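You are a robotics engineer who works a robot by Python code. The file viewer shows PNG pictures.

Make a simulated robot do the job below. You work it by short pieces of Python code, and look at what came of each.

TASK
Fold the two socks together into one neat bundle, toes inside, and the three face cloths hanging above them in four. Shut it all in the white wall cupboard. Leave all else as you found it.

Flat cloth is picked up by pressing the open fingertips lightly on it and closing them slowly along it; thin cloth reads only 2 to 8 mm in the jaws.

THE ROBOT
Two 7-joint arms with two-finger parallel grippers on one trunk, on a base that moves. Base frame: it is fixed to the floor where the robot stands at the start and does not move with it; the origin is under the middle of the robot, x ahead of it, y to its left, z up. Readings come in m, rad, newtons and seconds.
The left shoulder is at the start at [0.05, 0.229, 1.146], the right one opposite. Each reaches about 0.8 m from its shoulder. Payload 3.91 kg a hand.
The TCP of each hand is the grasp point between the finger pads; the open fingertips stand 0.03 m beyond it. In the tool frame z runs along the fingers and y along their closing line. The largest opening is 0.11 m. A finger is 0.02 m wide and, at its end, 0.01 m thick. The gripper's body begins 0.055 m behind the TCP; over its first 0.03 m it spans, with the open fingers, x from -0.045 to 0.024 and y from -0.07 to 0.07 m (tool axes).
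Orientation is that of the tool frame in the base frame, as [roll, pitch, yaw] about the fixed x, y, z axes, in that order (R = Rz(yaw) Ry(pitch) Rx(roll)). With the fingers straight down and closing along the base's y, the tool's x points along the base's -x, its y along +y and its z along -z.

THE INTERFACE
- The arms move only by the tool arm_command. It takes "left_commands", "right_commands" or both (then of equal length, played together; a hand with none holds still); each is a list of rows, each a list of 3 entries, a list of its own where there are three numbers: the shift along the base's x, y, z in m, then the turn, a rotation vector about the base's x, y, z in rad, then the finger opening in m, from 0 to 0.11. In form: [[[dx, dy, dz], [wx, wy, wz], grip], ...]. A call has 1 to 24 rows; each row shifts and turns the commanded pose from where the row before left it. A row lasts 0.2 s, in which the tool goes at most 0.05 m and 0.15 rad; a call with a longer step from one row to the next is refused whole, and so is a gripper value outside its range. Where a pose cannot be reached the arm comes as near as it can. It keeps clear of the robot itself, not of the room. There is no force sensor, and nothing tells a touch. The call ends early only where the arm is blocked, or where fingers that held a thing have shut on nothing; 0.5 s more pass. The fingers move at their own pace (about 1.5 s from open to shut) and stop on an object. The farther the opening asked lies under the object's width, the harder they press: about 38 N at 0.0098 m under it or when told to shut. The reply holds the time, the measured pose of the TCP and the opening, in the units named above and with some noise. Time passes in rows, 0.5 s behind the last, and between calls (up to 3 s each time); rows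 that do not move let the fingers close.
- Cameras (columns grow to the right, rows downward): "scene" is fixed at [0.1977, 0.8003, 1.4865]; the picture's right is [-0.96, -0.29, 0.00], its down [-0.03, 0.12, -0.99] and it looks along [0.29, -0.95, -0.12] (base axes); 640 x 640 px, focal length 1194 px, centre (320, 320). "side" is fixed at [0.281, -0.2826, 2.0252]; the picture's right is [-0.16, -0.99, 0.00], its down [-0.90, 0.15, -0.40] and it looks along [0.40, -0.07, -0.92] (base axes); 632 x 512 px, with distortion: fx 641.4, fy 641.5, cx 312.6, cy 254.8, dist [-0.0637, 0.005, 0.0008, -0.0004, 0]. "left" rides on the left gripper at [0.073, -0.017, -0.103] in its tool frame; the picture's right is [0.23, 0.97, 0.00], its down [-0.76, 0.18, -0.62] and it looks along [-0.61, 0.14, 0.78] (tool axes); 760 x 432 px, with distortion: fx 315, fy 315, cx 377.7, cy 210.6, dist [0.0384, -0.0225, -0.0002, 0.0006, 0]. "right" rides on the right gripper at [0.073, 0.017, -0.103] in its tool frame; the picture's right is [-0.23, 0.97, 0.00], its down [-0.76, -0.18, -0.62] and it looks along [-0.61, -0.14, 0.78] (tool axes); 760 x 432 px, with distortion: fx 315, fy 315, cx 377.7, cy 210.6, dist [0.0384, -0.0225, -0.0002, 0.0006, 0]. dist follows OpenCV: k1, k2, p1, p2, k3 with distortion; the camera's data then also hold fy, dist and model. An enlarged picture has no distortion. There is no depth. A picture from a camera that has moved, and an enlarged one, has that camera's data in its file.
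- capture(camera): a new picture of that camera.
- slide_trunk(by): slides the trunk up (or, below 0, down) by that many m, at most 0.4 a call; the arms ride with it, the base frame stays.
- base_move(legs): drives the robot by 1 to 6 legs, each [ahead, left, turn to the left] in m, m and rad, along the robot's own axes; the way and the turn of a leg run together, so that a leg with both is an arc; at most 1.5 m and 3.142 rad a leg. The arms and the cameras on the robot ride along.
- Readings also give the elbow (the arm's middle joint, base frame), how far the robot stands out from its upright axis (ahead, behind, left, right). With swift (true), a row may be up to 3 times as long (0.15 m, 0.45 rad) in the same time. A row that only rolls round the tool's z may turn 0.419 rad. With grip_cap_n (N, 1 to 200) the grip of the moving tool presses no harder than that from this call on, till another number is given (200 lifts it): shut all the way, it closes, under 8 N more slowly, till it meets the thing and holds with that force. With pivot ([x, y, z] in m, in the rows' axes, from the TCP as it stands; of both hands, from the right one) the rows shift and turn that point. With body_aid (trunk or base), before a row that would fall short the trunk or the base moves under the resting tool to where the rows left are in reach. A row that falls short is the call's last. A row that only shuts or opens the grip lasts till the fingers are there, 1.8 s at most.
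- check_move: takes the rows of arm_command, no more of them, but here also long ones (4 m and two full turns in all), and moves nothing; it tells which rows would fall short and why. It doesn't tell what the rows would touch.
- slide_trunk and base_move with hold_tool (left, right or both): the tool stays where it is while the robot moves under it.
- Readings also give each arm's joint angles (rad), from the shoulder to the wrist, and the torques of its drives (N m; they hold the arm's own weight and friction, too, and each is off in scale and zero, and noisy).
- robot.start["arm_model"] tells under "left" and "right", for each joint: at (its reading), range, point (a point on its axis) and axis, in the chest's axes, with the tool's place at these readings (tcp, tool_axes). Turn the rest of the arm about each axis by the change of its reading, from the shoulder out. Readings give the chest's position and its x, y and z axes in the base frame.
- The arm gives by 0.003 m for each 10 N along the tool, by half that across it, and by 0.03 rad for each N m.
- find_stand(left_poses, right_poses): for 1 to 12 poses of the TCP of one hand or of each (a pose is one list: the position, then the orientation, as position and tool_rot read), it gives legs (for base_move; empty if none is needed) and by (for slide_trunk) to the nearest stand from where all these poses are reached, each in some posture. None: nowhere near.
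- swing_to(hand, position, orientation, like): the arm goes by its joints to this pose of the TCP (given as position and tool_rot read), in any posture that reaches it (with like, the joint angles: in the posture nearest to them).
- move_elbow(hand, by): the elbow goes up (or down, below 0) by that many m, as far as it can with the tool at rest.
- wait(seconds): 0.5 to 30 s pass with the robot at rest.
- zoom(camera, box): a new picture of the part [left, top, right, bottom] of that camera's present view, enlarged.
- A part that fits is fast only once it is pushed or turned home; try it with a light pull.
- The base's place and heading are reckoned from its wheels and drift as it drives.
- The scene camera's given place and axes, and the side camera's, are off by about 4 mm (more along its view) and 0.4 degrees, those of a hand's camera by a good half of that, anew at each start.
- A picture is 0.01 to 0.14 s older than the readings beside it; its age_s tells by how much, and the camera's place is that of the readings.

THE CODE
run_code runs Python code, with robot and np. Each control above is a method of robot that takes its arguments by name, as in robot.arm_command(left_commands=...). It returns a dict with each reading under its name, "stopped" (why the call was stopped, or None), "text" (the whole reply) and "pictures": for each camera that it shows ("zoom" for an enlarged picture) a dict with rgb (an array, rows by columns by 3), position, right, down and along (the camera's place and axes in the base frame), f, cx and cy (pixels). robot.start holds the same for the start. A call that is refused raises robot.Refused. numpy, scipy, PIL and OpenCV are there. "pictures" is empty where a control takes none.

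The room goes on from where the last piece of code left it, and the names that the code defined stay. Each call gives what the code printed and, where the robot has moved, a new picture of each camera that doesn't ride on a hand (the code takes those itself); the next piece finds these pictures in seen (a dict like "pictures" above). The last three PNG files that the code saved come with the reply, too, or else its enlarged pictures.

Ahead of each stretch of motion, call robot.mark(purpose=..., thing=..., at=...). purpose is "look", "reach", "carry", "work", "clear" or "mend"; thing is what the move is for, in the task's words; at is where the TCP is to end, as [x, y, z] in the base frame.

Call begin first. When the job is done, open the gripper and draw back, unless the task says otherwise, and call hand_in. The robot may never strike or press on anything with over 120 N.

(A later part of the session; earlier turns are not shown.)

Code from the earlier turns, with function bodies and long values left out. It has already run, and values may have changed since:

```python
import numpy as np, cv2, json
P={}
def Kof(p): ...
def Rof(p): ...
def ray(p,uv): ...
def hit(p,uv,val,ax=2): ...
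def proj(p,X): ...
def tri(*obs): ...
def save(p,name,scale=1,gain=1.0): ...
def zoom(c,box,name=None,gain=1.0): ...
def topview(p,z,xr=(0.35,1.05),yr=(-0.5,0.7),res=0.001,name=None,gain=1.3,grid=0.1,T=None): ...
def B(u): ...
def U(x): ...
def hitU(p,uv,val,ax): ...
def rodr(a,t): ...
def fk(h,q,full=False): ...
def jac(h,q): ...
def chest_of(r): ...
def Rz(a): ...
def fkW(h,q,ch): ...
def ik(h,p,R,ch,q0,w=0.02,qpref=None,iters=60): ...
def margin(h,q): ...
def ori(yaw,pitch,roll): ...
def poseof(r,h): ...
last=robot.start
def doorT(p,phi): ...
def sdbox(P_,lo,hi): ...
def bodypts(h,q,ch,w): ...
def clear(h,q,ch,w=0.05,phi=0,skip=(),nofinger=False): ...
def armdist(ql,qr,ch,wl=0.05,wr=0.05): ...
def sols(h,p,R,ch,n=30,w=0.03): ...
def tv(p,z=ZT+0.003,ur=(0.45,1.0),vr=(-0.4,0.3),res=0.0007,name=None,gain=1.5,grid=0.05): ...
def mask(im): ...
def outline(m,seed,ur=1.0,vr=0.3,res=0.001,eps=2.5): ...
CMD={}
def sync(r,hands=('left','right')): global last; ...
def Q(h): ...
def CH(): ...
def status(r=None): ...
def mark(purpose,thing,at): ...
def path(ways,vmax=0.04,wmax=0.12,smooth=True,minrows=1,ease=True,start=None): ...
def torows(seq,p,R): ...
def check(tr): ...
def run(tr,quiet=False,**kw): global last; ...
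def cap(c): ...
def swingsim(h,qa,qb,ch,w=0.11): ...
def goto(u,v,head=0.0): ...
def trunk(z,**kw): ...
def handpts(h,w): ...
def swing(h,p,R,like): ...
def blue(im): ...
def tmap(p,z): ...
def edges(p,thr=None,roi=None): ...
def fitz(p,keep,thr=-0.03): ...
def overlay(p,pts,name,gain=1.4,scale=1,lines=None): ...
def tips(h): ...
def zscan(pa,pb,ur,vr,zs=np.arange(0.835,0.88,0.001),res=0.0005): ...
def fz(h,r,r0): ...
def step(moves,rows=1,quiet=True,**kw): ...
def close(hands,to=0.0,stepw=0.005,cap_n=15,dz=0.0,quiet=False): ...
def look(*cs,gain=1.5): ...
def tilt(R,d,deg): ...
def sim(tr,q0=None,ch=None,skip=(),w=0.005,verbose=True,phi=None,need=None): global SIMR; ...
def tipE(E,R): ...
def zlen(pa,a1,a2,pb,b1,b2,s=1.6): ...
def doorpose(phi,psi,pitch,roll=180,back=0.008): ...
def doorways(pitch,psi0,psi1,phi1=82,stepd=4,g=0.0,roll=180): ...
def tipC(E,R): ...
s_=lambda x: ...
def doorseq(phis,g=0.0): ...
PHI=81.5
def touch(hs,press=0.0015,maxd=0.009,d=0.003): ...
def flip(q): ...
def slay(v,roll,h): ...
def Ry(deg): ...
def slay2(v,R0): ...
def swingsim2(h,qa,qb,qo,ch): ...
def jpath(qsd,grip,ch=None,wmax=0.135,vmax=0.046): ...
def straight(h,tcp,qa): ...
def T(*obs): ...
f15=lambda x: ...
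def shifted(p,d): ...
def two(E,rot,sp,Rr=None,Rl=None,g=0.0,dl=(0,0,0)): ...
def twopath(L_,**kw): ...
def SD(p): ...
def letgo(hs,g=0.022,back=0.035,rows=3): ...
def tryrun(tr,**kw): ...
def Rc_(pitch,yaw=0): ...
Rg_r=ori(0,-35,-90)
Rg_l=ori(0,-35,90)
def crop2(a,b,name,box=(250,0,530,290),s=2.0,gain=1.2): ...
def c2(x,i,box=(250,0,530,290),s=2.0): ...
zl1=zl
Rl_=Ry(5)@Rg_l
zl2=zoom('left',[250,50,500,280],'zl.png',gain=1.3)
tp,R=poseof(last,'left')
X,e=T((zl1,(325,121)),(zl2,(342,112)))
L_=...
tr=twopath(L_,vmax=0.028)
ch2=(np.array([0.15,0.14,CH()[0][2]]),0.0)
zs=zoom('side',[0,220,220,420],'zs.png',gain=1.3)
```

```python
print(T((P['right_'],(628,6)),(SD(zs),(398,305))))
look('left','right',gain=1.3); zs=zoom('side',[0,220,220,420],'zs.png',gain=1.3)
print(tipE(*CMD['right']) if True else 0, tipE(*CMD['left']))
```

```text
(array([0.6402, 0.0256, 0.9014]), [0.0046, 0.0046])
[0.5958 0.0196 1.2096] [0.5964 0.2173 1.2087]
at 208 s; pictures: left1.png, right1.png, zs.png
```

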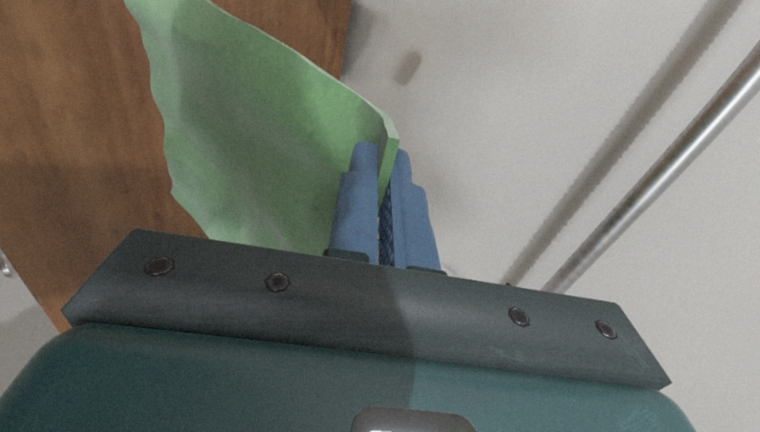

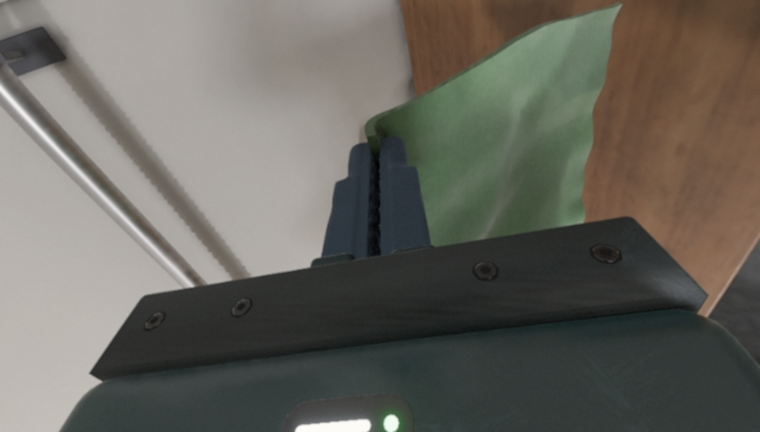

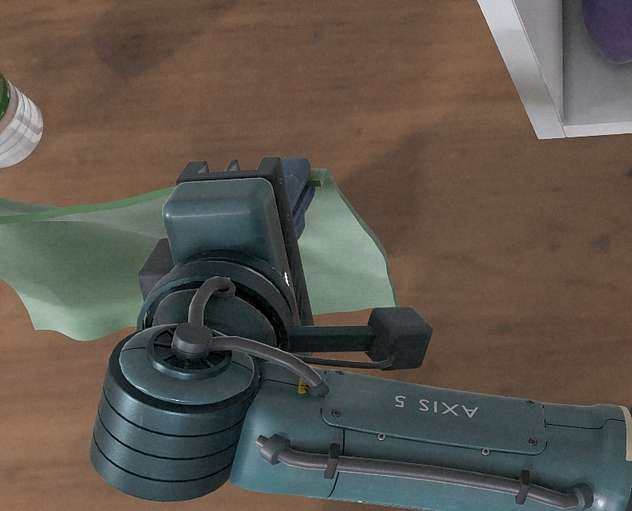

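```python
v0=0.017
L_=[two([0.637,v0,1.115],78,0.200),two([0.657,v0,1.08],79,0.201),two([0.727,v0,1.052],80,0.202),two([0.787,v0,0.987],80,0.202)]
tr=twopath(L_,vmax=0.02)
sim(tr,need=0.01)
mark('work','green face cloth',tr['right'][-1][0])
run(tr)
look('left','right',gain=1.3); zs=zoom('side',[0,200,220,420],'zs.png',gain=1.3)
```

```text
sim right 14 rows err 0.0 margin 0.28 clear (0.025, 'cleft:cam', 13) dq 0.07 q [ 1.75  0.55 -1.52  1.6   1.04 -1.32 -0.47] elb [ 0.47 -0.23  1.1 ]
 sim left 14 rows err 0.0 margin 0.24 clear (0.073, 'bottle:body', 13) dq 0.07 q [ 1.75  0.43 -1.53  1.54  1.02 -1.36 -0.4 ] elb [0.49 0.48 1.1 ]
 arms (0.103, 'body-body', 0)
t 211.0 stopped None chest [0.15  0.143 1.05 ] -0.007
  left [0.7657 0.2176 1.0083] cmd-meas [ 0.      0.0014 -0.0001] [0.005 0.    0.005] w 0.0035 q [ 1.73  0.43 -1.5   1.54  1.   -1.36 -0.41] elb [0.49 0.48 1.1 ] tau [13.09, 0.72, 9.64, -1.64, -0.73, -0.16, 0.05]
  right [0.7663 0.0172 1.0077] cmd-meas [-0.0005 -0.0002  0.0005] [-0.002  0.    -0.007] w 0.0028 q [ 1.73  0.55 -1.51  1.6   1.03 -1.32 -0.48] elb [ 0.47 -0.23  1.1 ] tau [13.67, 0.61, 8.39, -1.43, -0.78, -0.2, -0.03]
at 211 s; pictures: scene, side, left1.png, right1.png, zs.png
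```

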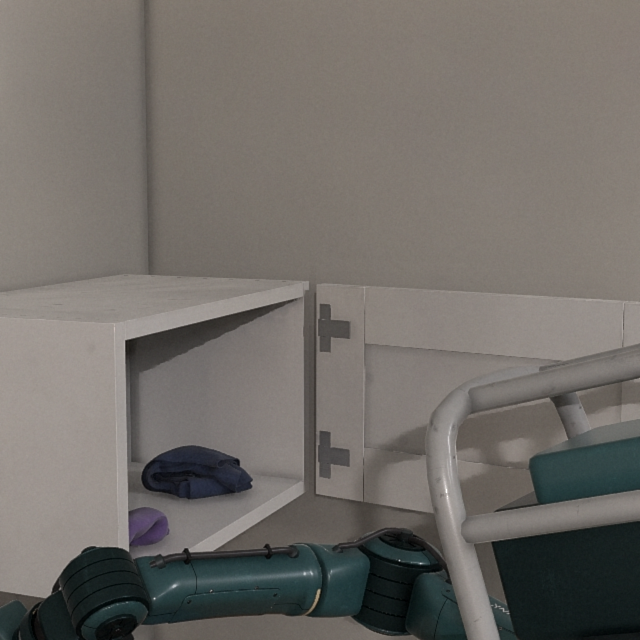

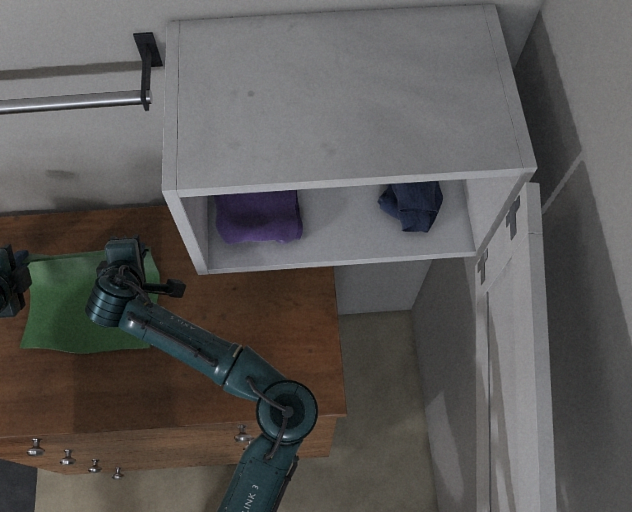

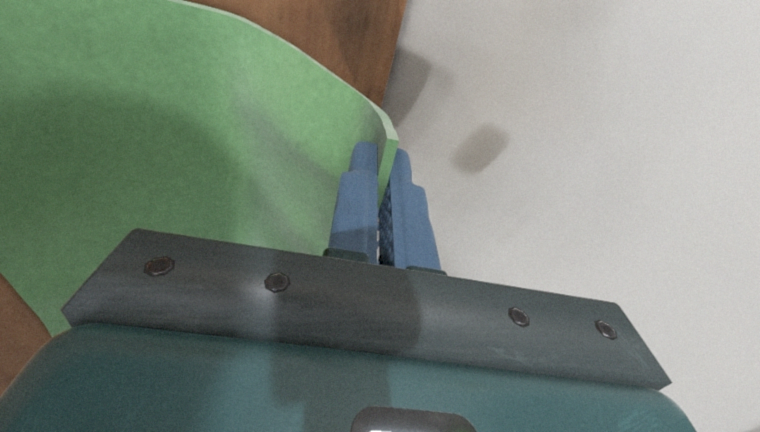

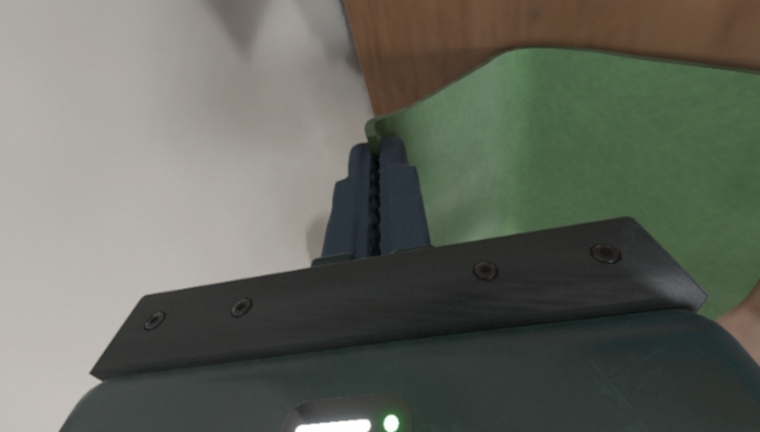

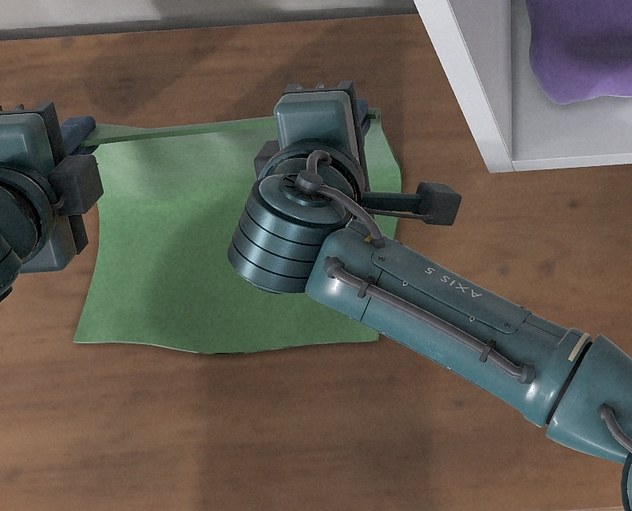

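```python
for uv in[(74,342),(378,340),(215,353),(400,180),(99,200)]: print(uv,hitU(SD(zs),uv,0.862,2).round(4))
L_=[two([0.757,v0,0.974],80,0.200),two([0.717,v0,0.947],81,0.200),two([0.682,v0,0.917],82,0.200)]
tr=twopath(L_,vmax=0.02)
sim(tr,need=0.01)
mark('work','green face cloth',tr['right'][-1][0])
run(tr)
look('left','right',gain=1.3); zs=zoom('side',[0,220,200,400],'zs.png',gain=1.3)
```

```text
(74, 342) [0.6593 0.2704 0.862 ]
(378, 340) [0.6422 0.0231 0.862 ]
(215, 353) [0.6413 0.155  0.862 ]
(400, 180) [0.7818 0.0081 0.862 ]
(99, 200) [0.7828 0.2627 0.862 ]
 sim right 8 rows err 0.0 margin 0.46 clear (0.03, 'cleft:cam', 0) dq 0.08 q [ 1.65  0.7  -1.57  2.05  0.91 -1.43 -0.18] elb [ 0.45 -0.27  1.07]
 sim left 8 rows err 0.0 margin 0.51 clear (0.075, 'bottle:body', 0) dq 0.08 q [ 1.65  0.54 -1.57  1.99  0.91 -1.5  -0.09] elb [0.48 0.51 1.07]
 arms (0.104, 'body-body', 1)
t 213.5 stopped None chest [0.15  0.143 1.05 ] -0.007
  left [0.6609 0.2166 0.939 ] cmd-meas [ 0.0006  0.0004 -0.0001] [0.    0.002 0.003] w 0.0035 q [ 1.66  0.54 -1.57  1.99  0.91 -1.5  -0.09] elb [0.48 0.51 1.07] tau [11.87, 0.03, 9.91, -1.64, -0.52, -0.13, -0.09]
  right [0.6618 0.0167 0.9387] cmd-meas [-0.0002  0.0003  0.0002] [ 0.    -0.001 -0.003] w 0.0028 q [ 1.64  0.7  -1.55  2.05  0.91 -1.44 -0.18] elb [ 0.45 -0.27  1.07] tau [11.49, -0.73, 8.2, -1.1, -0.69, -0.15, -0.01]
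at 214 s; pictures: scene, side, left1.png, right1.png, zs.png
```

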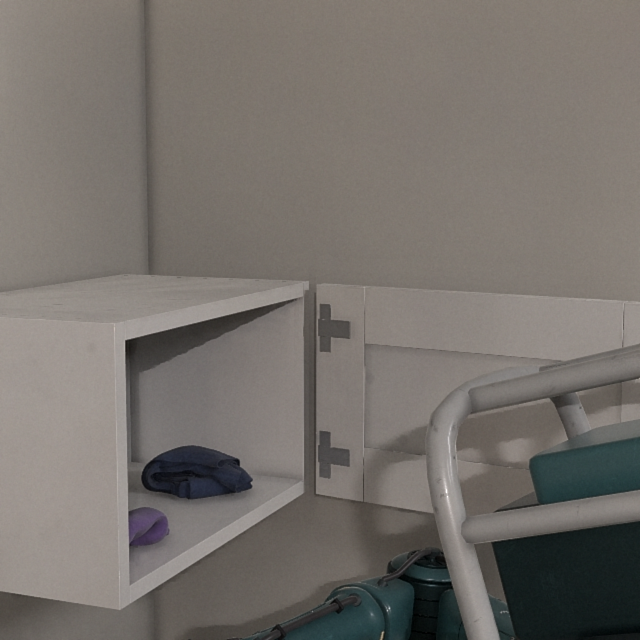

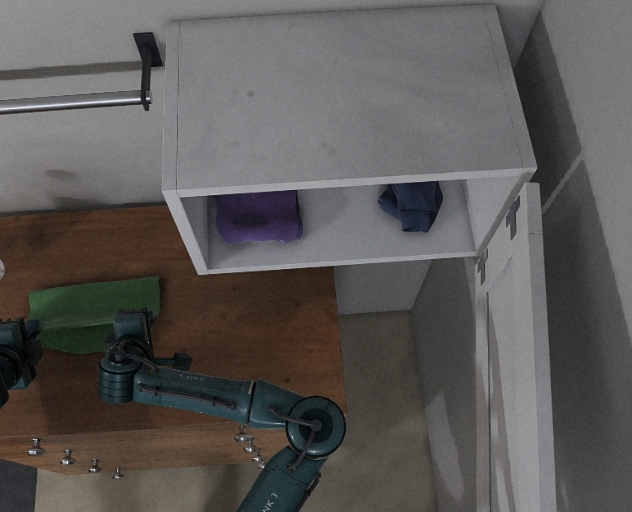

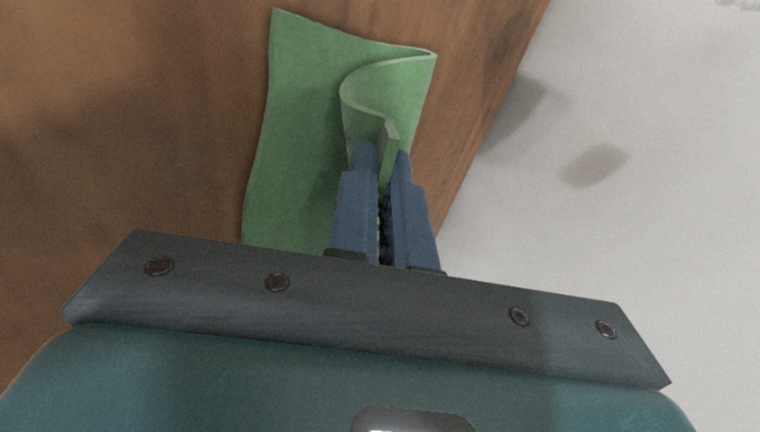

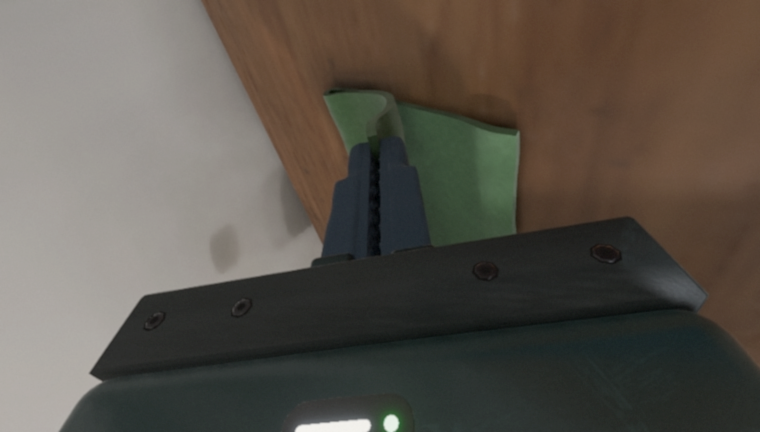

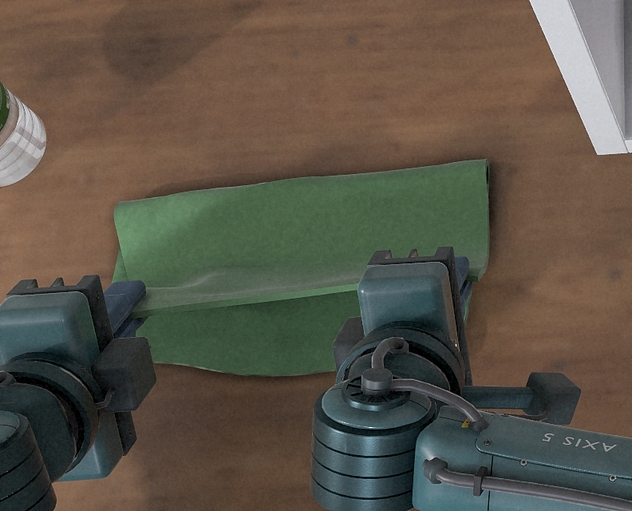

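```python
print('L corner',hitU(P['left_'],(273,8),0.862,2).round(4),'L fold',hitU(P['left_'],(436,54),0.868,2).round(4))
print('R corner',hitU(P['right_'],(519,131),0.862,2).round(4),'R fold',hitU(P['right_'],(324,95),0.868,2).round(4))
zl=zoom('left',[300,60,470,220],'zl.png',gain=1.3); zr=zoom('right',[300,60,470,220],'zr.png',gain=1.3)
for h in('left','right'): print(h,(CMD[h][0]+CMD[h][1][:,2]*0.03).round(4))
```

```text
L corner [0.656  0.2637 0.862 ] L fold [0.7701 0.2497 0.868 ]
R corner [0.6391 0.0231 0.862 ] R fold [0.7818 0.0122 0.868 ]
left [0.682 0.217 0.917]
right [0.682 0.017 0.917]
at 214 s; pictures: zl.png, zr.png
```

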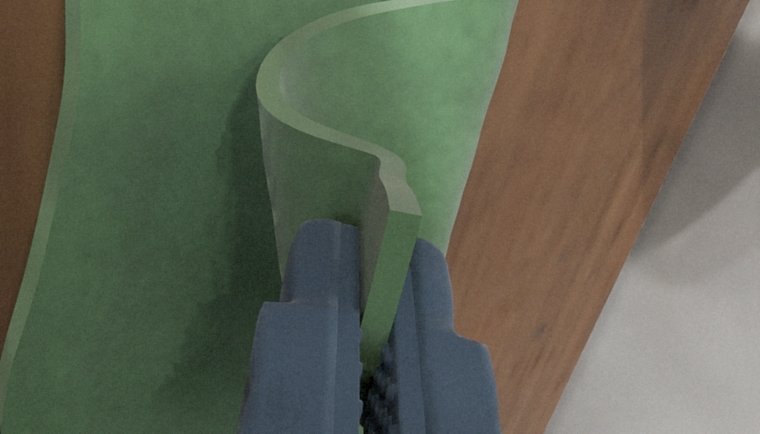

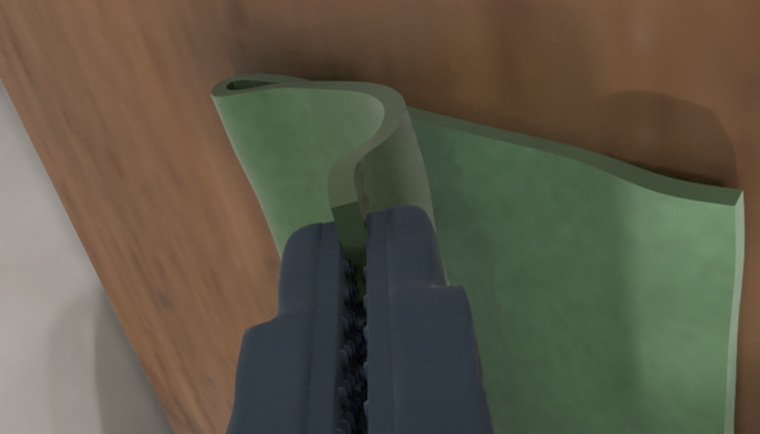

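```python
def pair(Er,El,rot,yaw=0,g=0.0):
    a=Rz(np.radians(yaw))@Ry(rot)@Rg_r; b=Rz(np.radians(yaw))@Ry(rot)@Rg_l
    return (tipC(Er,a),a,g),(tipC(El,b),b,g)
L_=[pair([0.662,0.032,0.899],[0.673,0.232,0.899],83,-2),pair([0.655,0.040,0.880],[0.672,0.2395,0.880],83,-4)]
tr=twopath(L_,vmax=0.015)
sim(tr,need=0.01)
mark('work','green face cloth',tr['right'][-1][0])
run(tr)
zl=zoom('left',[250,0,510,240],'zl.png',gain=1.3); zr=zoom('right',[250,0,510,240],'zr.png',gain=1.3)
```

```text
sim right 5 rows err 0.0 margin 0.41 clear (0.04, 'dresser:body', 4) dq 0.05 q [ 1.58  0.6  -1.6   2.1   0.83 -1.54  0.01] elb [ 0.46 -0.25  1.05]
 sim left 5 rows err 0.0 margin 0.44 clear (0.04, 'dresser:body', 4) dq 0.03 q [ 1.6   0.66 -1.62  2.07  0.85 -1.39 -0.14] elb [0.46 0.54 1.06]
 arms (0.104, 'body-body', 0)
t 215.0 stopped None chest [0.15  0.143 1.047] -0.007
  left [0.6514 0.2397 0.9024] cmd-meas [ 0.0006  0.0012 -0.0001] [ 0.004  0.001 -0.004] w 0.0035 q [ 1.6   0.65 -1.61  2.07  0.85 -1.4  -0.14] elb [0.46 0.54 1.05] tau [10.84, 0.6, 9.16, -0.7, -0.62, 0.0, -0.08]
  right [0.6352 0.0407 0.9024] cmd-meas [-0.0002  0.0007 -0.0001] [-0.003  0.004 -0.002] w 0.0028 q [ 1.6   0.61 -1.62  2.1   0.84 -1.53  0.02] elb [ 0.46 -0.25  1.05] tau [11.2, -0.41, 8.04, -0.06, -0.47, -0.17, -0.05]
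at 215 s; pictures: scene, side, zl.png, zr.png
```

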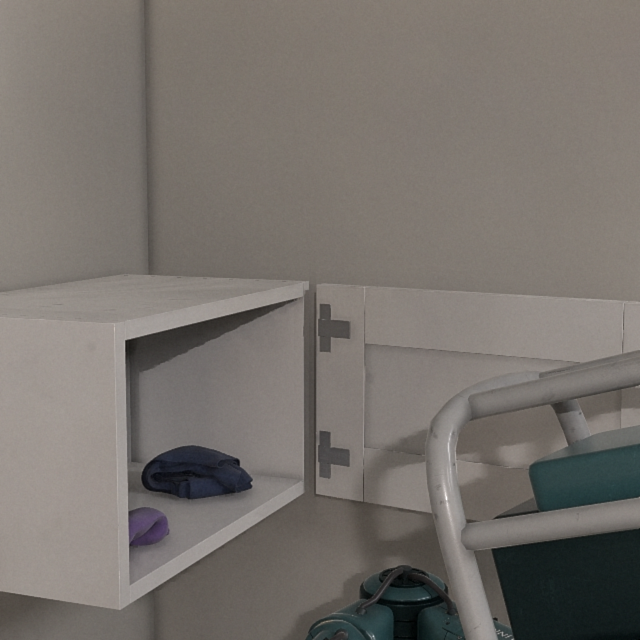

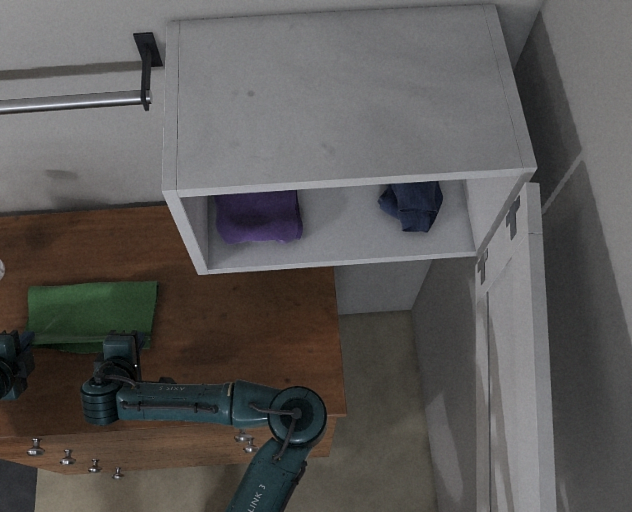

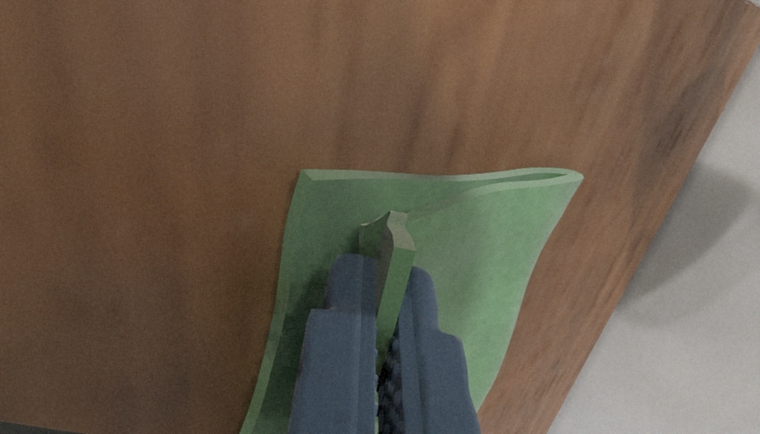

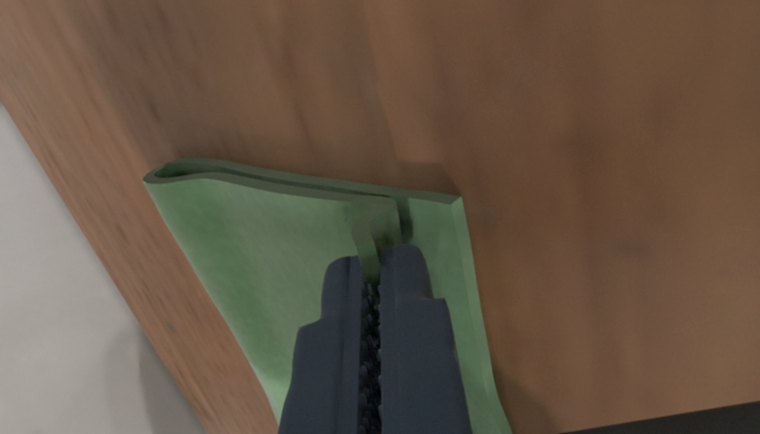

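```python
print('R',[hitU(zr,uv,z,2).round(4) for uv,z in[((460,198),0.862),((396,199),0.868),((147,180),0.868)]])
print('L',[hitU(zl,uv,z,2).round(4) for uv,z in[((301,171),0.862),((361,224),0.868),((582,177),0.868),((450,200),0.866)]])
tp,R=poseof(last,'left')
def hitplane(p,uv,pt,n):
    a=hitU(p,uv,0.8,2); b=hitU(p,uv,0.9,2); t=((pt-a)@n)/((b-a)@n); return a+t*(b-a)
for h,z_,uvs in(('left',zl,[(404,249),(398,213),(380,330)]),('right',zr,[(368,238),(358,208)])):
    tp,R=poseof(last,h)
    for uv in uvs: X=hitplane(z_,uv,tp,R[:,1]); print(h,uv,X.round(4),(R.T@(X-tp)).round(4))
```

```text
R [array([0.6367, 0.0225, 0.862 ]), array([0.6517, 0.0204, 0.868 ]), array([0.7876, 0.0155, 0.868 ])]
L [array([0.6567, 0.2646, 0.862 ]), array([0.6731, 0.2509, 0.868 ]), array([0.7837, 0.2491, 0.868 ]), array([0.7104, 0.2507, 0.866 ])]
left (404, 249) [0.6573 0.2628 0.8975] [ 0.0235 -0.      0.0065]
left (398, 213) [0.6732 0.2596 0.8797] [ 0.0213 -0.      0.0305]
left (380, 330) [0.6569 0.2413 0.8964] [ 0.002 -0.     0.008]
right (368, 238) [0.663  0.0303 0.871 ] [ 0.0086 -0.      0.0423]
right (358, 208) [0.6593 0.02   0.8743] [ 0.019  -0.      0.0378]
at 215 s; pictures: none, as the robot has not moved
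```

```python
mark('clear','green face cloth',CMD['right'][0]+[-0.04,0,0.02])
pl,Rl=CMD['left']; pr,Rr=CMD['right']
pre={'left':[(pl+[0.008,0.001,-0.001],Rl,0.0)],'right':[(pr+[0.001,0,-0.001],Rr,0.0)]}
sv=dict(CMD); CMD['left']=pre['left'][0][:2]; CMD['right']=pre['right'][0][:2]
lg=letgo(['left','right'],g=0.022,back=0.04,rows=3); CMD.update(sv)
tr={h:pre[h]+lg[h] for h in pre}
sim(tr,need=0.01)
run(tr)
zl=zoom('left',[250,0,560,260],'zl.png',gain=1.3); zr=zoom('right',[200,0,510,260],'zr.png',gain=1.3); zs=zoom('side',[0,240,200,400],'zs.png',gain=1.3)
```

```text
sim left 6 rows err 0.0 margin 0.35 clear (0.039, 'dresser:body', 0) dq 0.05 q [ 1.61  0.68 -1.6   2.17  0.87 -1.45 -0.1 ] elb [0.46 0.55 1.06]
 sim right 6 rows err 0.0 margin 0.31 clear (0.039, 'dresser:body', 0) dq 0.05 q [ 1.62  0.6  -1.61  2.21  0.87 -1.61  0.09] elb [ 0.46 -0.25  1.06]
 arms (0.106, 'body-body', 0)
t 216.8 stopped None chest [0.15  0.143 1.05 ] -0.007
  left [0.6266 0.244  0.9096] cmd-meas [ 0.0003  0.0002 -0.0001] [ 0.002  0.001 -0.001] w 0.0215 q [ 1.61  0.68 -1.61  2.17  0.86 -1.45 -0.09] elb [0.46 0.55 1.06] tau [10.56, -0.3, 9.57, -0.92, -0.43, 0.08, -0.07]
  right [0.6032 0.0427 0.9093] cmd-meas [-0.      0.001   0.0004] [-0.003  0.002 -0.002] w 0.0217 q [ 1.6   0.61 -1.6   2.21  0.85 -1.61  0.09] elb [ 0.46 -0.25  1.06] tau [10.97, -0.69, 8.07, -0.24, -0.53, -0.02, -0.08]
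at 217 s; pictures: scene, side, zl.png, zr.png, zs.png
```

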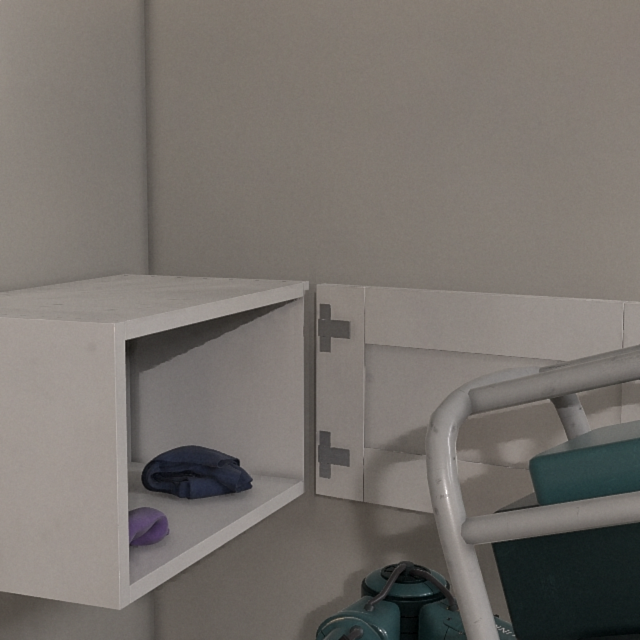

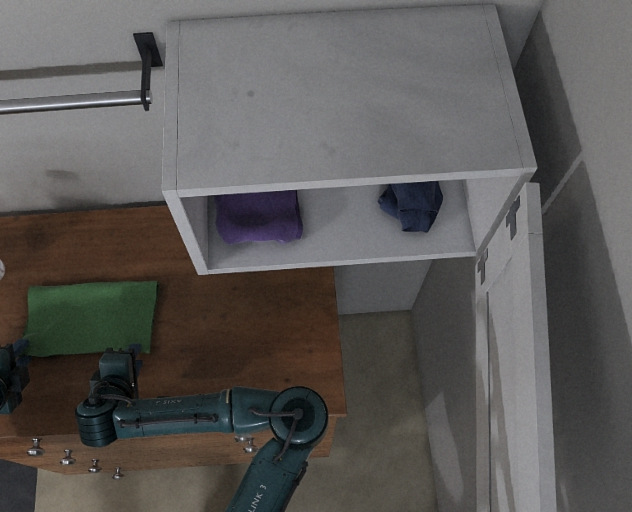

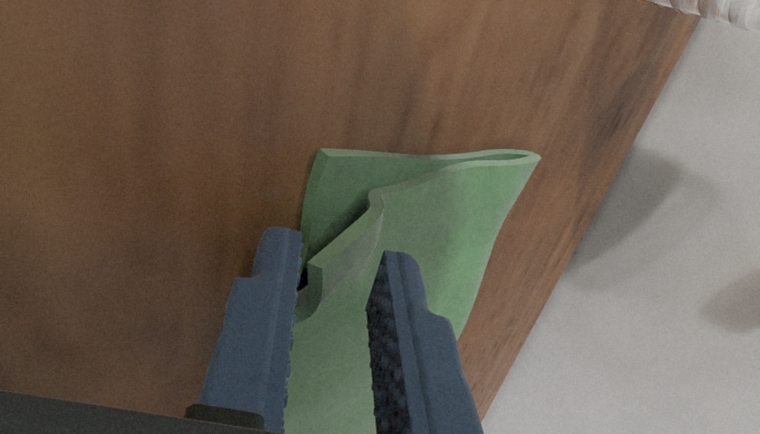

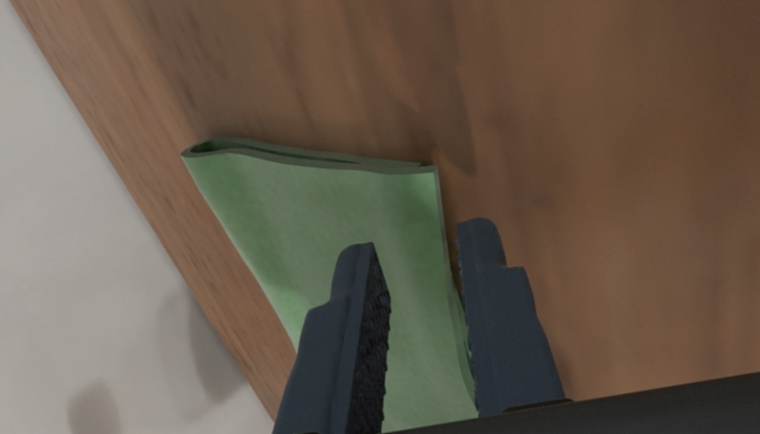

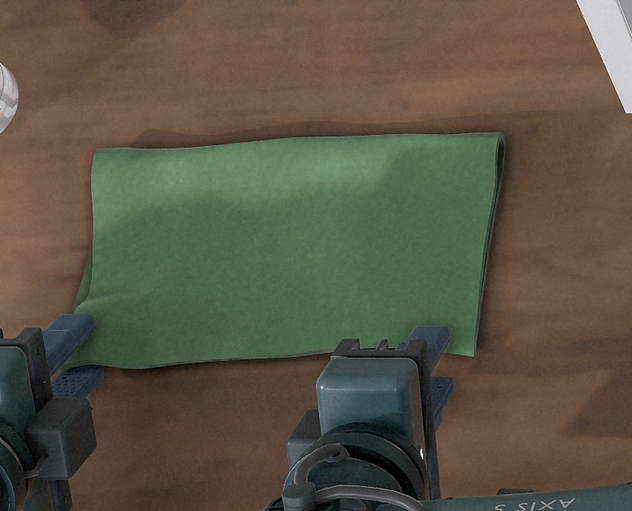

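```python
C=[hitU(SD(zs),uv,z,2) for uv,z in[((94,151),0.869),((502,133),0.869),((475,356),0.865),((68,366),0.865),((280,138),0.869),((270,360),0.865)]]
print(np.round(C,4))
cen=np.mean(C[:4],0); d=(C[0]+C[3]-C[1]-C[2])/2; print(cen,d,np.degrees(np.arctan2(-d[0],d[1])))
yaw=-2
Rv=ori(yaw,90,0)
pl,Rl=CMD['left']; pr,Rr=CMD['right']
tr=path({'left':[(pl+[-0.03,0.004,0.004],Rl,0.024),([0.59,0.30,0.96],Rl,0.04),([0.615,0.35,1.02],Ry(65)@Rg_l,0.05)],
         'right':[(pr+[-0.005,0.0,0.035],ori(-4,56,-80),0.04),([0.64,0.075,0.975],ori(yaw,75,-40),0.07),([cen[0]-0.002,cen[1]-0.004,0.945],Rv,0.09)]},vmax=0.035)
sim(tr)
```

```text
[[0.7792 0.2628 0.869 ]
 [0.7721 0.0085 0.869 ]
 [0.6305 0.0226 0.865 ]
 [0.6428 0.2659 0.865 ]
 [0.7792 0.1473 0.869 ]
 [0.6374 0.1453 0.865 ]]
[0.7062 0.1399 0.867 ] [0.0097 0.2488 0.    ] -2.2380025546395035
 sim left 16 rows err 0.0 margin 0.11 clear (0.048, 'dresser:body', 0) dq 0.06 q [ 1.76  1.09 -1.5   2.4   0.79 -1.42 -0.2 ] elb [0.36 0.64 1.08]
 sim right 16 rows err 0.0 margin 0.21 clear (0.061, 'dresser:body', 0) dq 0.13 q [ 1.63  0.05 -1.36  0.96  1.5  -1.78  0.94] elb [ 0.51 -0.08  1.07]
 arms (0.095, 'body-body', 5)
at 217 s; pictures: none, as the robot has not moved
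```

```python
sim(tr,need=0.02,verbose=False)
mark('reach','green face cloth',tr['right'][-1][0])
run(tr)
look('right',gain=1.3); zs=zoom('side',[0,240,200,400],'zs.png',gain=1.3)
```

```text
t 220.4 stopped None chest [0.15  0.143 1.05 ] -0.007
  left [0.6142 0.35   1.0201] cmd-meas [ 0.0008 -0.     -0.0001] [0.    0.001 0.003] w 0.0494 q [ 1.75  1.09 -1.49  2.4   0.78 -1.42 -0.2 ] elb [0.36 0.64 1.08] tau [7.68, -0.98, 8.23, -1.52, -0.81, 0.1, 0.03]
  right [0.7038 0.1358 0.9443] cmd-meas [0.0003 0.0001 0.0007] [ 0.003 -0.003 -0.   ] w 0.0884 q [ 1.63  0.04 -1.35  0.96  1.49 -1.79  0.94] elb [ 0.51 -0.08  1.07] tau [15.94, -0.48, 6.18, 0.73, -0.13, 0.02, 0.05]
at 220 s; pictures: scene, side, right1.png, zs.png
```

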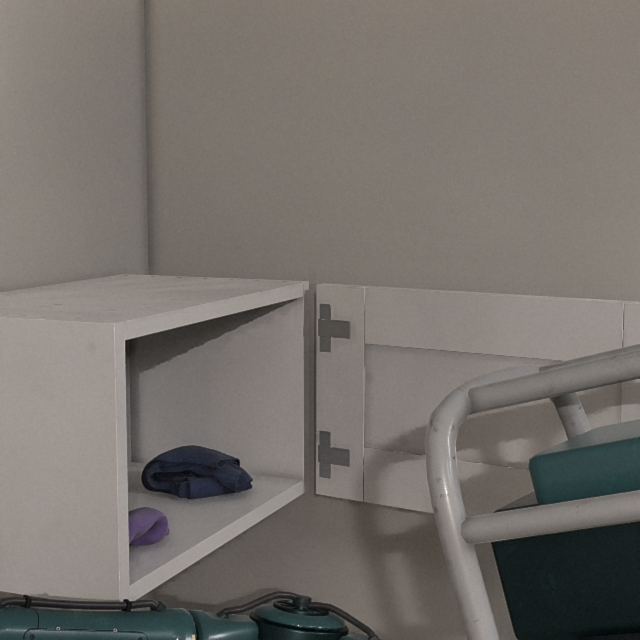

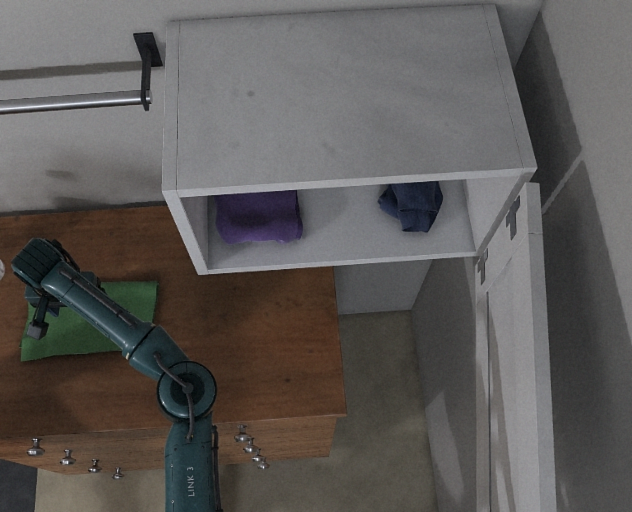

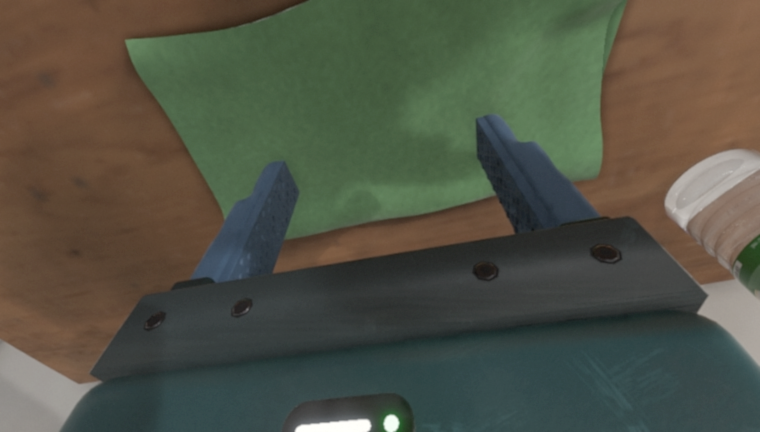

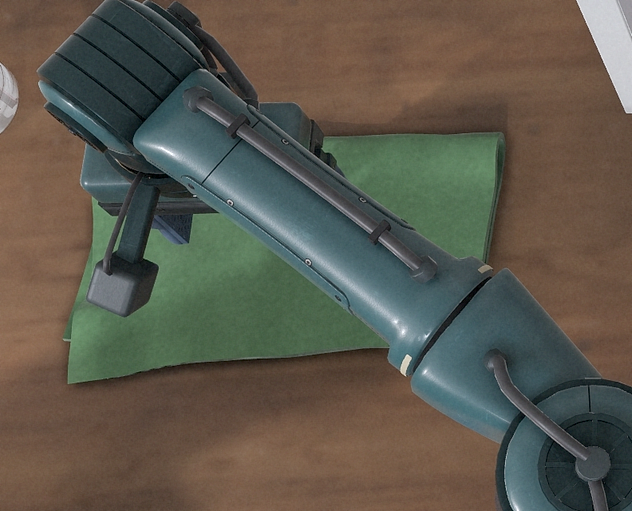

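```python
pr_=P['right_']
for uv,z in[((126,41),0.866),((224,218),0.868),((601,175),0.869),((602,80),0.866),((627,2),0.863),((617,2),0.866),((400,218),0.869),((300,3),0.866),((165,115),0.866)]: print(uv,hitU(pr_,uv,z,2).round(4))
for uv in[(63,340),(67,383),(240,361)]: print(uv,hitU(SD(zs),uv,0.864,2).round(4))
```

```text
(126, 41) [0.63   0.0221 0.866 ]
(224, 218) [0.7457 0.0069 0.868 ]
(601, 175) [0.7766 0.2666 0.869 ]
(602, 80) [0.7137 0.2592 0.866 ]
(627, 2) [0.679  0.2668 0.863 ]
(617, 2) [0.677  0.2603 0.866 ]
(400, 218) [0.7784 0.1321 0.869 ]
(300, 3) [0.6378 0.1144 0.866 ]
(165, 115) [0.6684 0.0155 0.866 ]
(63, 340) [0.6595 0.2711 0.864 ]
(67, 383) [0.6327 0.2658 0.864 ]
(240, 361) [0.6384 0.1636 0.864 ]
at 220 s; pictures: none, as the robot has not moved
```

```python
tr=path({'right':[([0.707,0.137,0.903],Rv,0.09),([0.707,0.137,0.890],Rv,0.09)]},vmax=[0.025,0.007])
sim(tr,need=0.01)
mark('work','green face cloth',[0.707,0.137,0.890])
run(tr)
assert 0.003<poseof(last,'right')[0][2]-0.890<0.009
close(['right'],stepw=0.005,cap_n=30)
look('right',gain=1.3); zs=zoom('side',[0,240,200,400],'zs.png',gain=1.3)
```

```text
sim right 5 rows err 0.0 margin 0.24 clear (0.087, 'dresser:body', 4) dq 0.04 q [ 1.54  0.06 -1.4   0.98  1.45 -1.7   0.95] elb [ 0.51 -0.09  1.04]
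 arms (0.137, 'body-cam', 0)
t 221.5 stopped None chest [0.149 0.144 1.051] -0.007
  left [0.6136 0.35   1.0202] cmd-meas [ 0.0014  0.     -0.0002] [0.    0.003 0.003] w 0.0494 q [ 1.75  1.09 -1.49  2.4   0.78 -1.42 -0.2 ] elb [0.36 0.64 1.08] tau [7.86, -0.61, 8.44, -1.68, -0.76, 0.13, -0.04]
  right [0.7068 0.1363 0.8962] cmd-meas [ 0.0002  0.0007 -0.0062] [ 0.002  0.004 -0.003] w 0.0884 q [ 1.54  0.06 -1.37  0.98  1.43 -1.72  0.94] elb [ 0.51 -0.09  1.04] tau [9.82, -1.0, 2.79, 0.52, -0.16, 0.19, 0.06]
t 228.5 stopped None chest [0.149 0.144 1.05 ] -0.007
  left [0.6137 0.35   1.0202] cmd-meas [ 0.0013  0.     -0.0002] [0.    0.003 0.003] w 0.0494 q [ 1.75  1.09 -1.49  2.4   0.78 -1.42 -0.2 ] elb [0.36 0.64 1.08] tau [8.0, -0.51, 8.47, -1.52, -0.7, 0.15, -0.05]
  right [0.707  0.1368 0.8962] cmd-meas [ 0.      0.0002 -0.0062] [-0.003  0.005 -0.001] w 0.0126 q [ 1.54  0.06 -1.37  0.99  1.43 -1.71  0.94] elb [ 0.51 -0.09  1.04] tau [9.65, -0.74, 2.63, 1.06, 0.2, -0.22, -0.06]
at 229 s; pictures: scene, side, right1.png, zs.png
```

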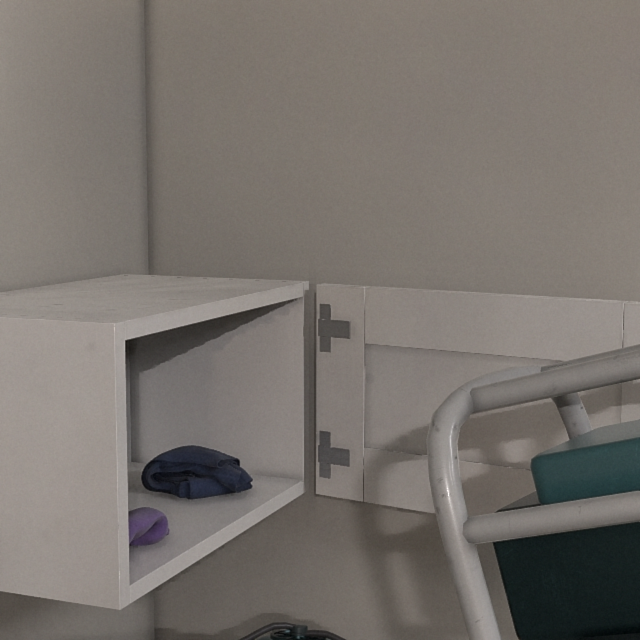

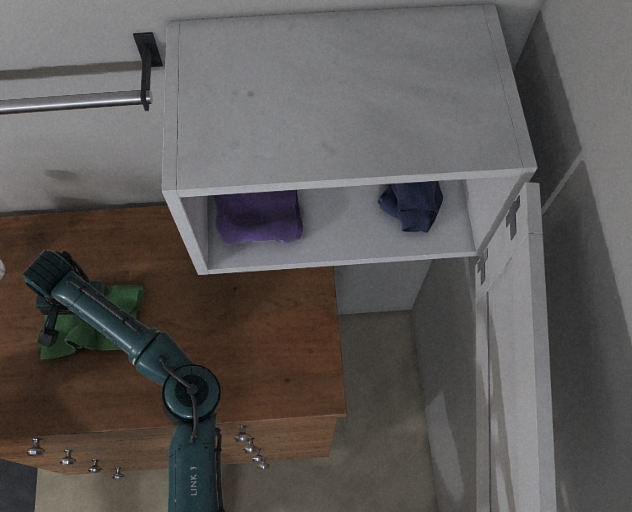

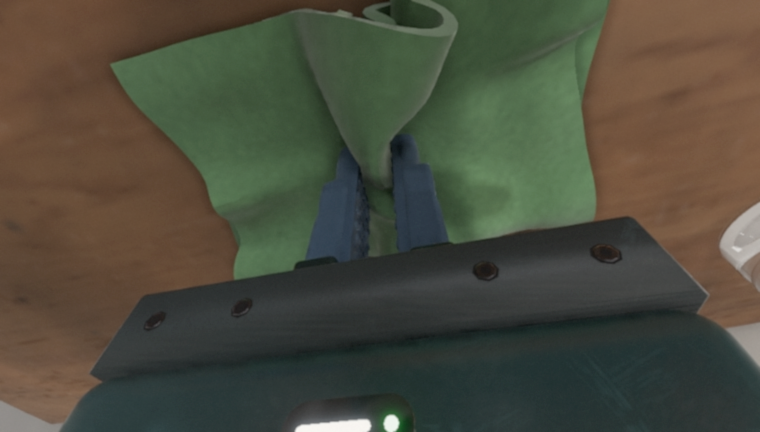

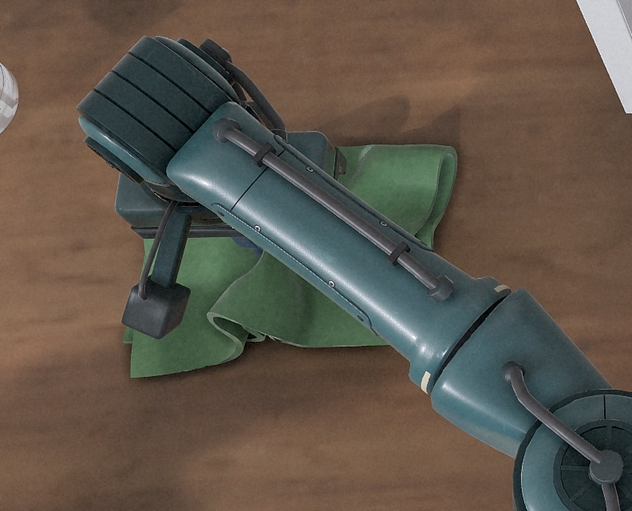

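```python
tr=path({'right':[([0.705,0.135,0.96],Rv,0.0),([0.695,0.12,1.03],Rv,0.0)]},vmax=0.025)
sim(tr,need=0.01)
mark('carry','green face cloth',tr['right'][-1][0])
run(tr,grip_cap_n=20)
look('right','left',gain=1.3); zs=zoom('side',[0,240,200,400],'zs.png',gain=1.3)
```

```text
sim right 7 rows err 0.0 margin 0.08 clear (0.099, 'cleft:fore', 1) dq 0.04 q [ 1.77  0.05 -1.28  0.92  1.55 -1.92  0.92] elb [ 0.5  -0.09  1.12]
 arms (0.134, 'body-cam', 3)
t 230.4 stopped None chest [0.15  0.143 1.05 ] -0.007
  left [0.6143 0.3501 1.0198] cmd-meas [ 0.0007 -0.0001  0.0002] [0.    0.001 0.003] w 0.0494 q [ 1.75  1.09 -1.49  2.4   0.78 -1.42 -0.2 ] elb [0.36 0.64 1.08] tau [8.42, -0.82, 8.74, -1.61, -0.72, 0.17, -0.03]
  right [0.695  0.1196 1.0301] cmd-meas [ 0.      0.0004 -0.0001] [ 0.002 -0.     0.003] w 0.0128 q [ 1.8   0.06 -1.36  0.92  1.63 -1.89  0.92] elb [ 0.5  -0.09  1.13] tau [14.75, -0.32, 6.32, -0.25, -0.08, 0.0, 0.01]
at 231 s; pictures: scene, side, right1.png, left1.png, zs.png
```

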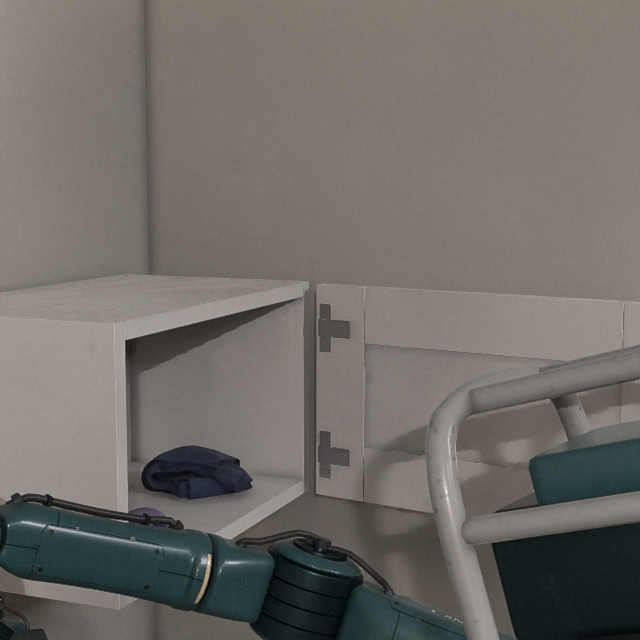

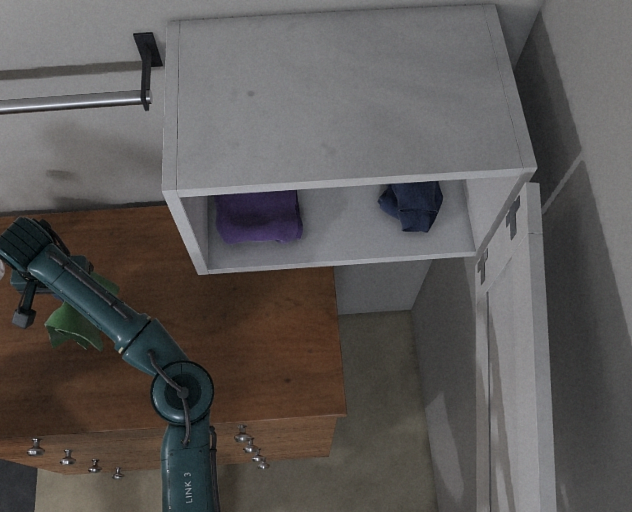

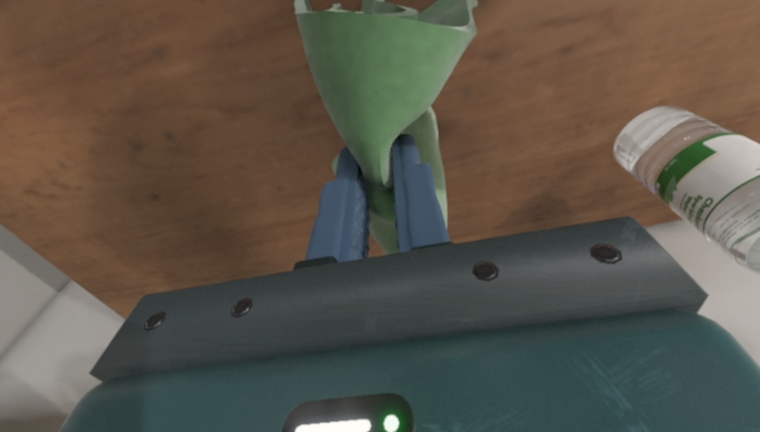

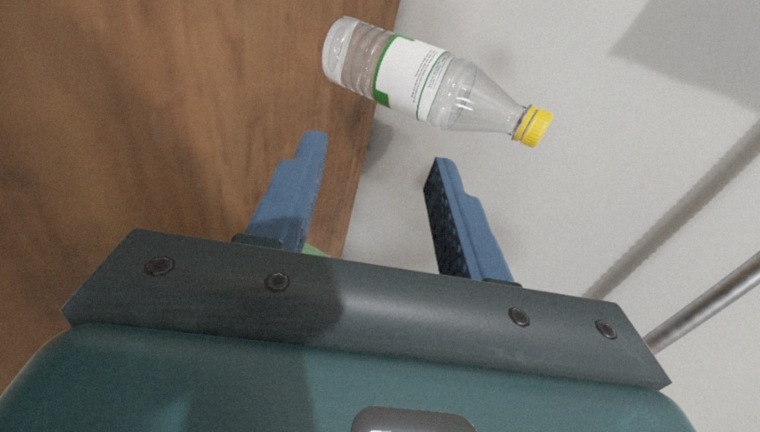

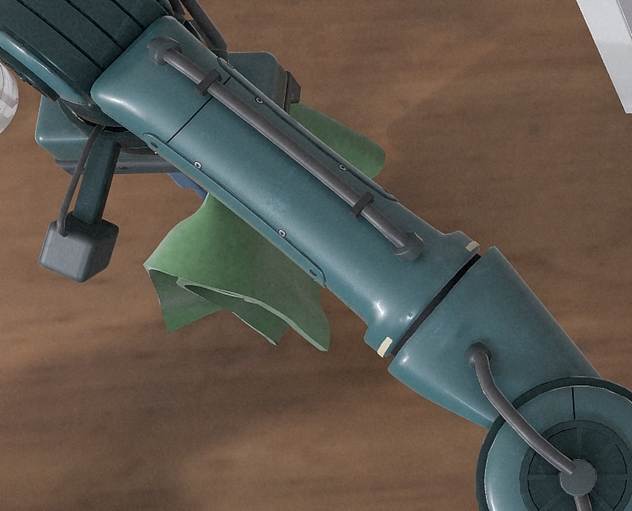

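```python
def carry(v,ztop=1.23,yaw=0):
    R2=ori(2,55,-85)
    return [([0.665,0.065,1.08],ori(-2,78,-45),0.0),(tipC([0.64,-0.03,1.145],R2),R2,0.0),(tipC([0.635,-0.16,1.205],Rc_(32,yaw/2)),Rc_(32,yaw/2),0.0),(tipC([0.645,v+0.03,ztop],Rc_(17,yaw)),Rc_(17,yaw),0.0),(tipC([0.68,v,ztop+0.004],Rc_(11,yaw)),Rc_(11,yaw),0.0)]
def inpath(v,dz=0.0,du=0.0,yaw=0):
    return [(tipC([u+du,v,z+dz],Rc_(p,yaw)),Rc_(p,yaw),0.0) for u,z,p in[(0.76,1.235,6),(0.875,1.228,6),(0.865,1.195,12),(0.83,1.158,26),(0.785,1.126,38),(0.76,1.125,44)]]
for yaw in(0,-6):
    tr=path({'right':carry(-0.335,yaw=yaw)},vmax=0.035); qs=sim(tr)
    tr2=path({'right':inpath(-0.335,yaw=yaw)},vmax=0.025,start={'right':tr['right'][-1]}); sim(tr2,q0=qs)
```

```text
sim right 25 rows err 0.0 margin 0.12 clear (0.02, 'door:upper', 23) dq 0.15 q [ 1.89  1.45 -1.15  1.72  1.34 -0.97 -1.26] elb [ 0.25 -0.39  1.08]
 arms (0.139, 'body-body', 0)
 sim right 15 rows err 0.0 margin 0.64 clear (0.018, 'ctop:body', 4) dq 0.15 q [ 1.92  1.07 -1.31  1.2   1.42 -1.36 -1.46] elb [ 0.35 -0.35  1.11]
 arms (0.328, 'upper-upper', 0)
 sim right 25 rows err 0.0 margin 0.12 clear (0.022, 'door:upper', 23) dq 0.15 q [ 1.92  1.43 -1.18  1.77  1.18 -1.03 -1.09] elb [ 0.25 -0.39  1.08]
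 arms (0.139, 'body-body', 0)
 sim right 15 rows err 0.0 margin 0.63 clear (0.018, 'ctop:body', 4) dq 0.15 q [ 1.92  1.06 -1.32  1.24  1.34 -1.38 -1.32] elb [ 0.35 -0.35  1.11]
 arms (0.328, 'upper-upper', 0)
at 231 s; pictures: none, as the robot has not moved
```

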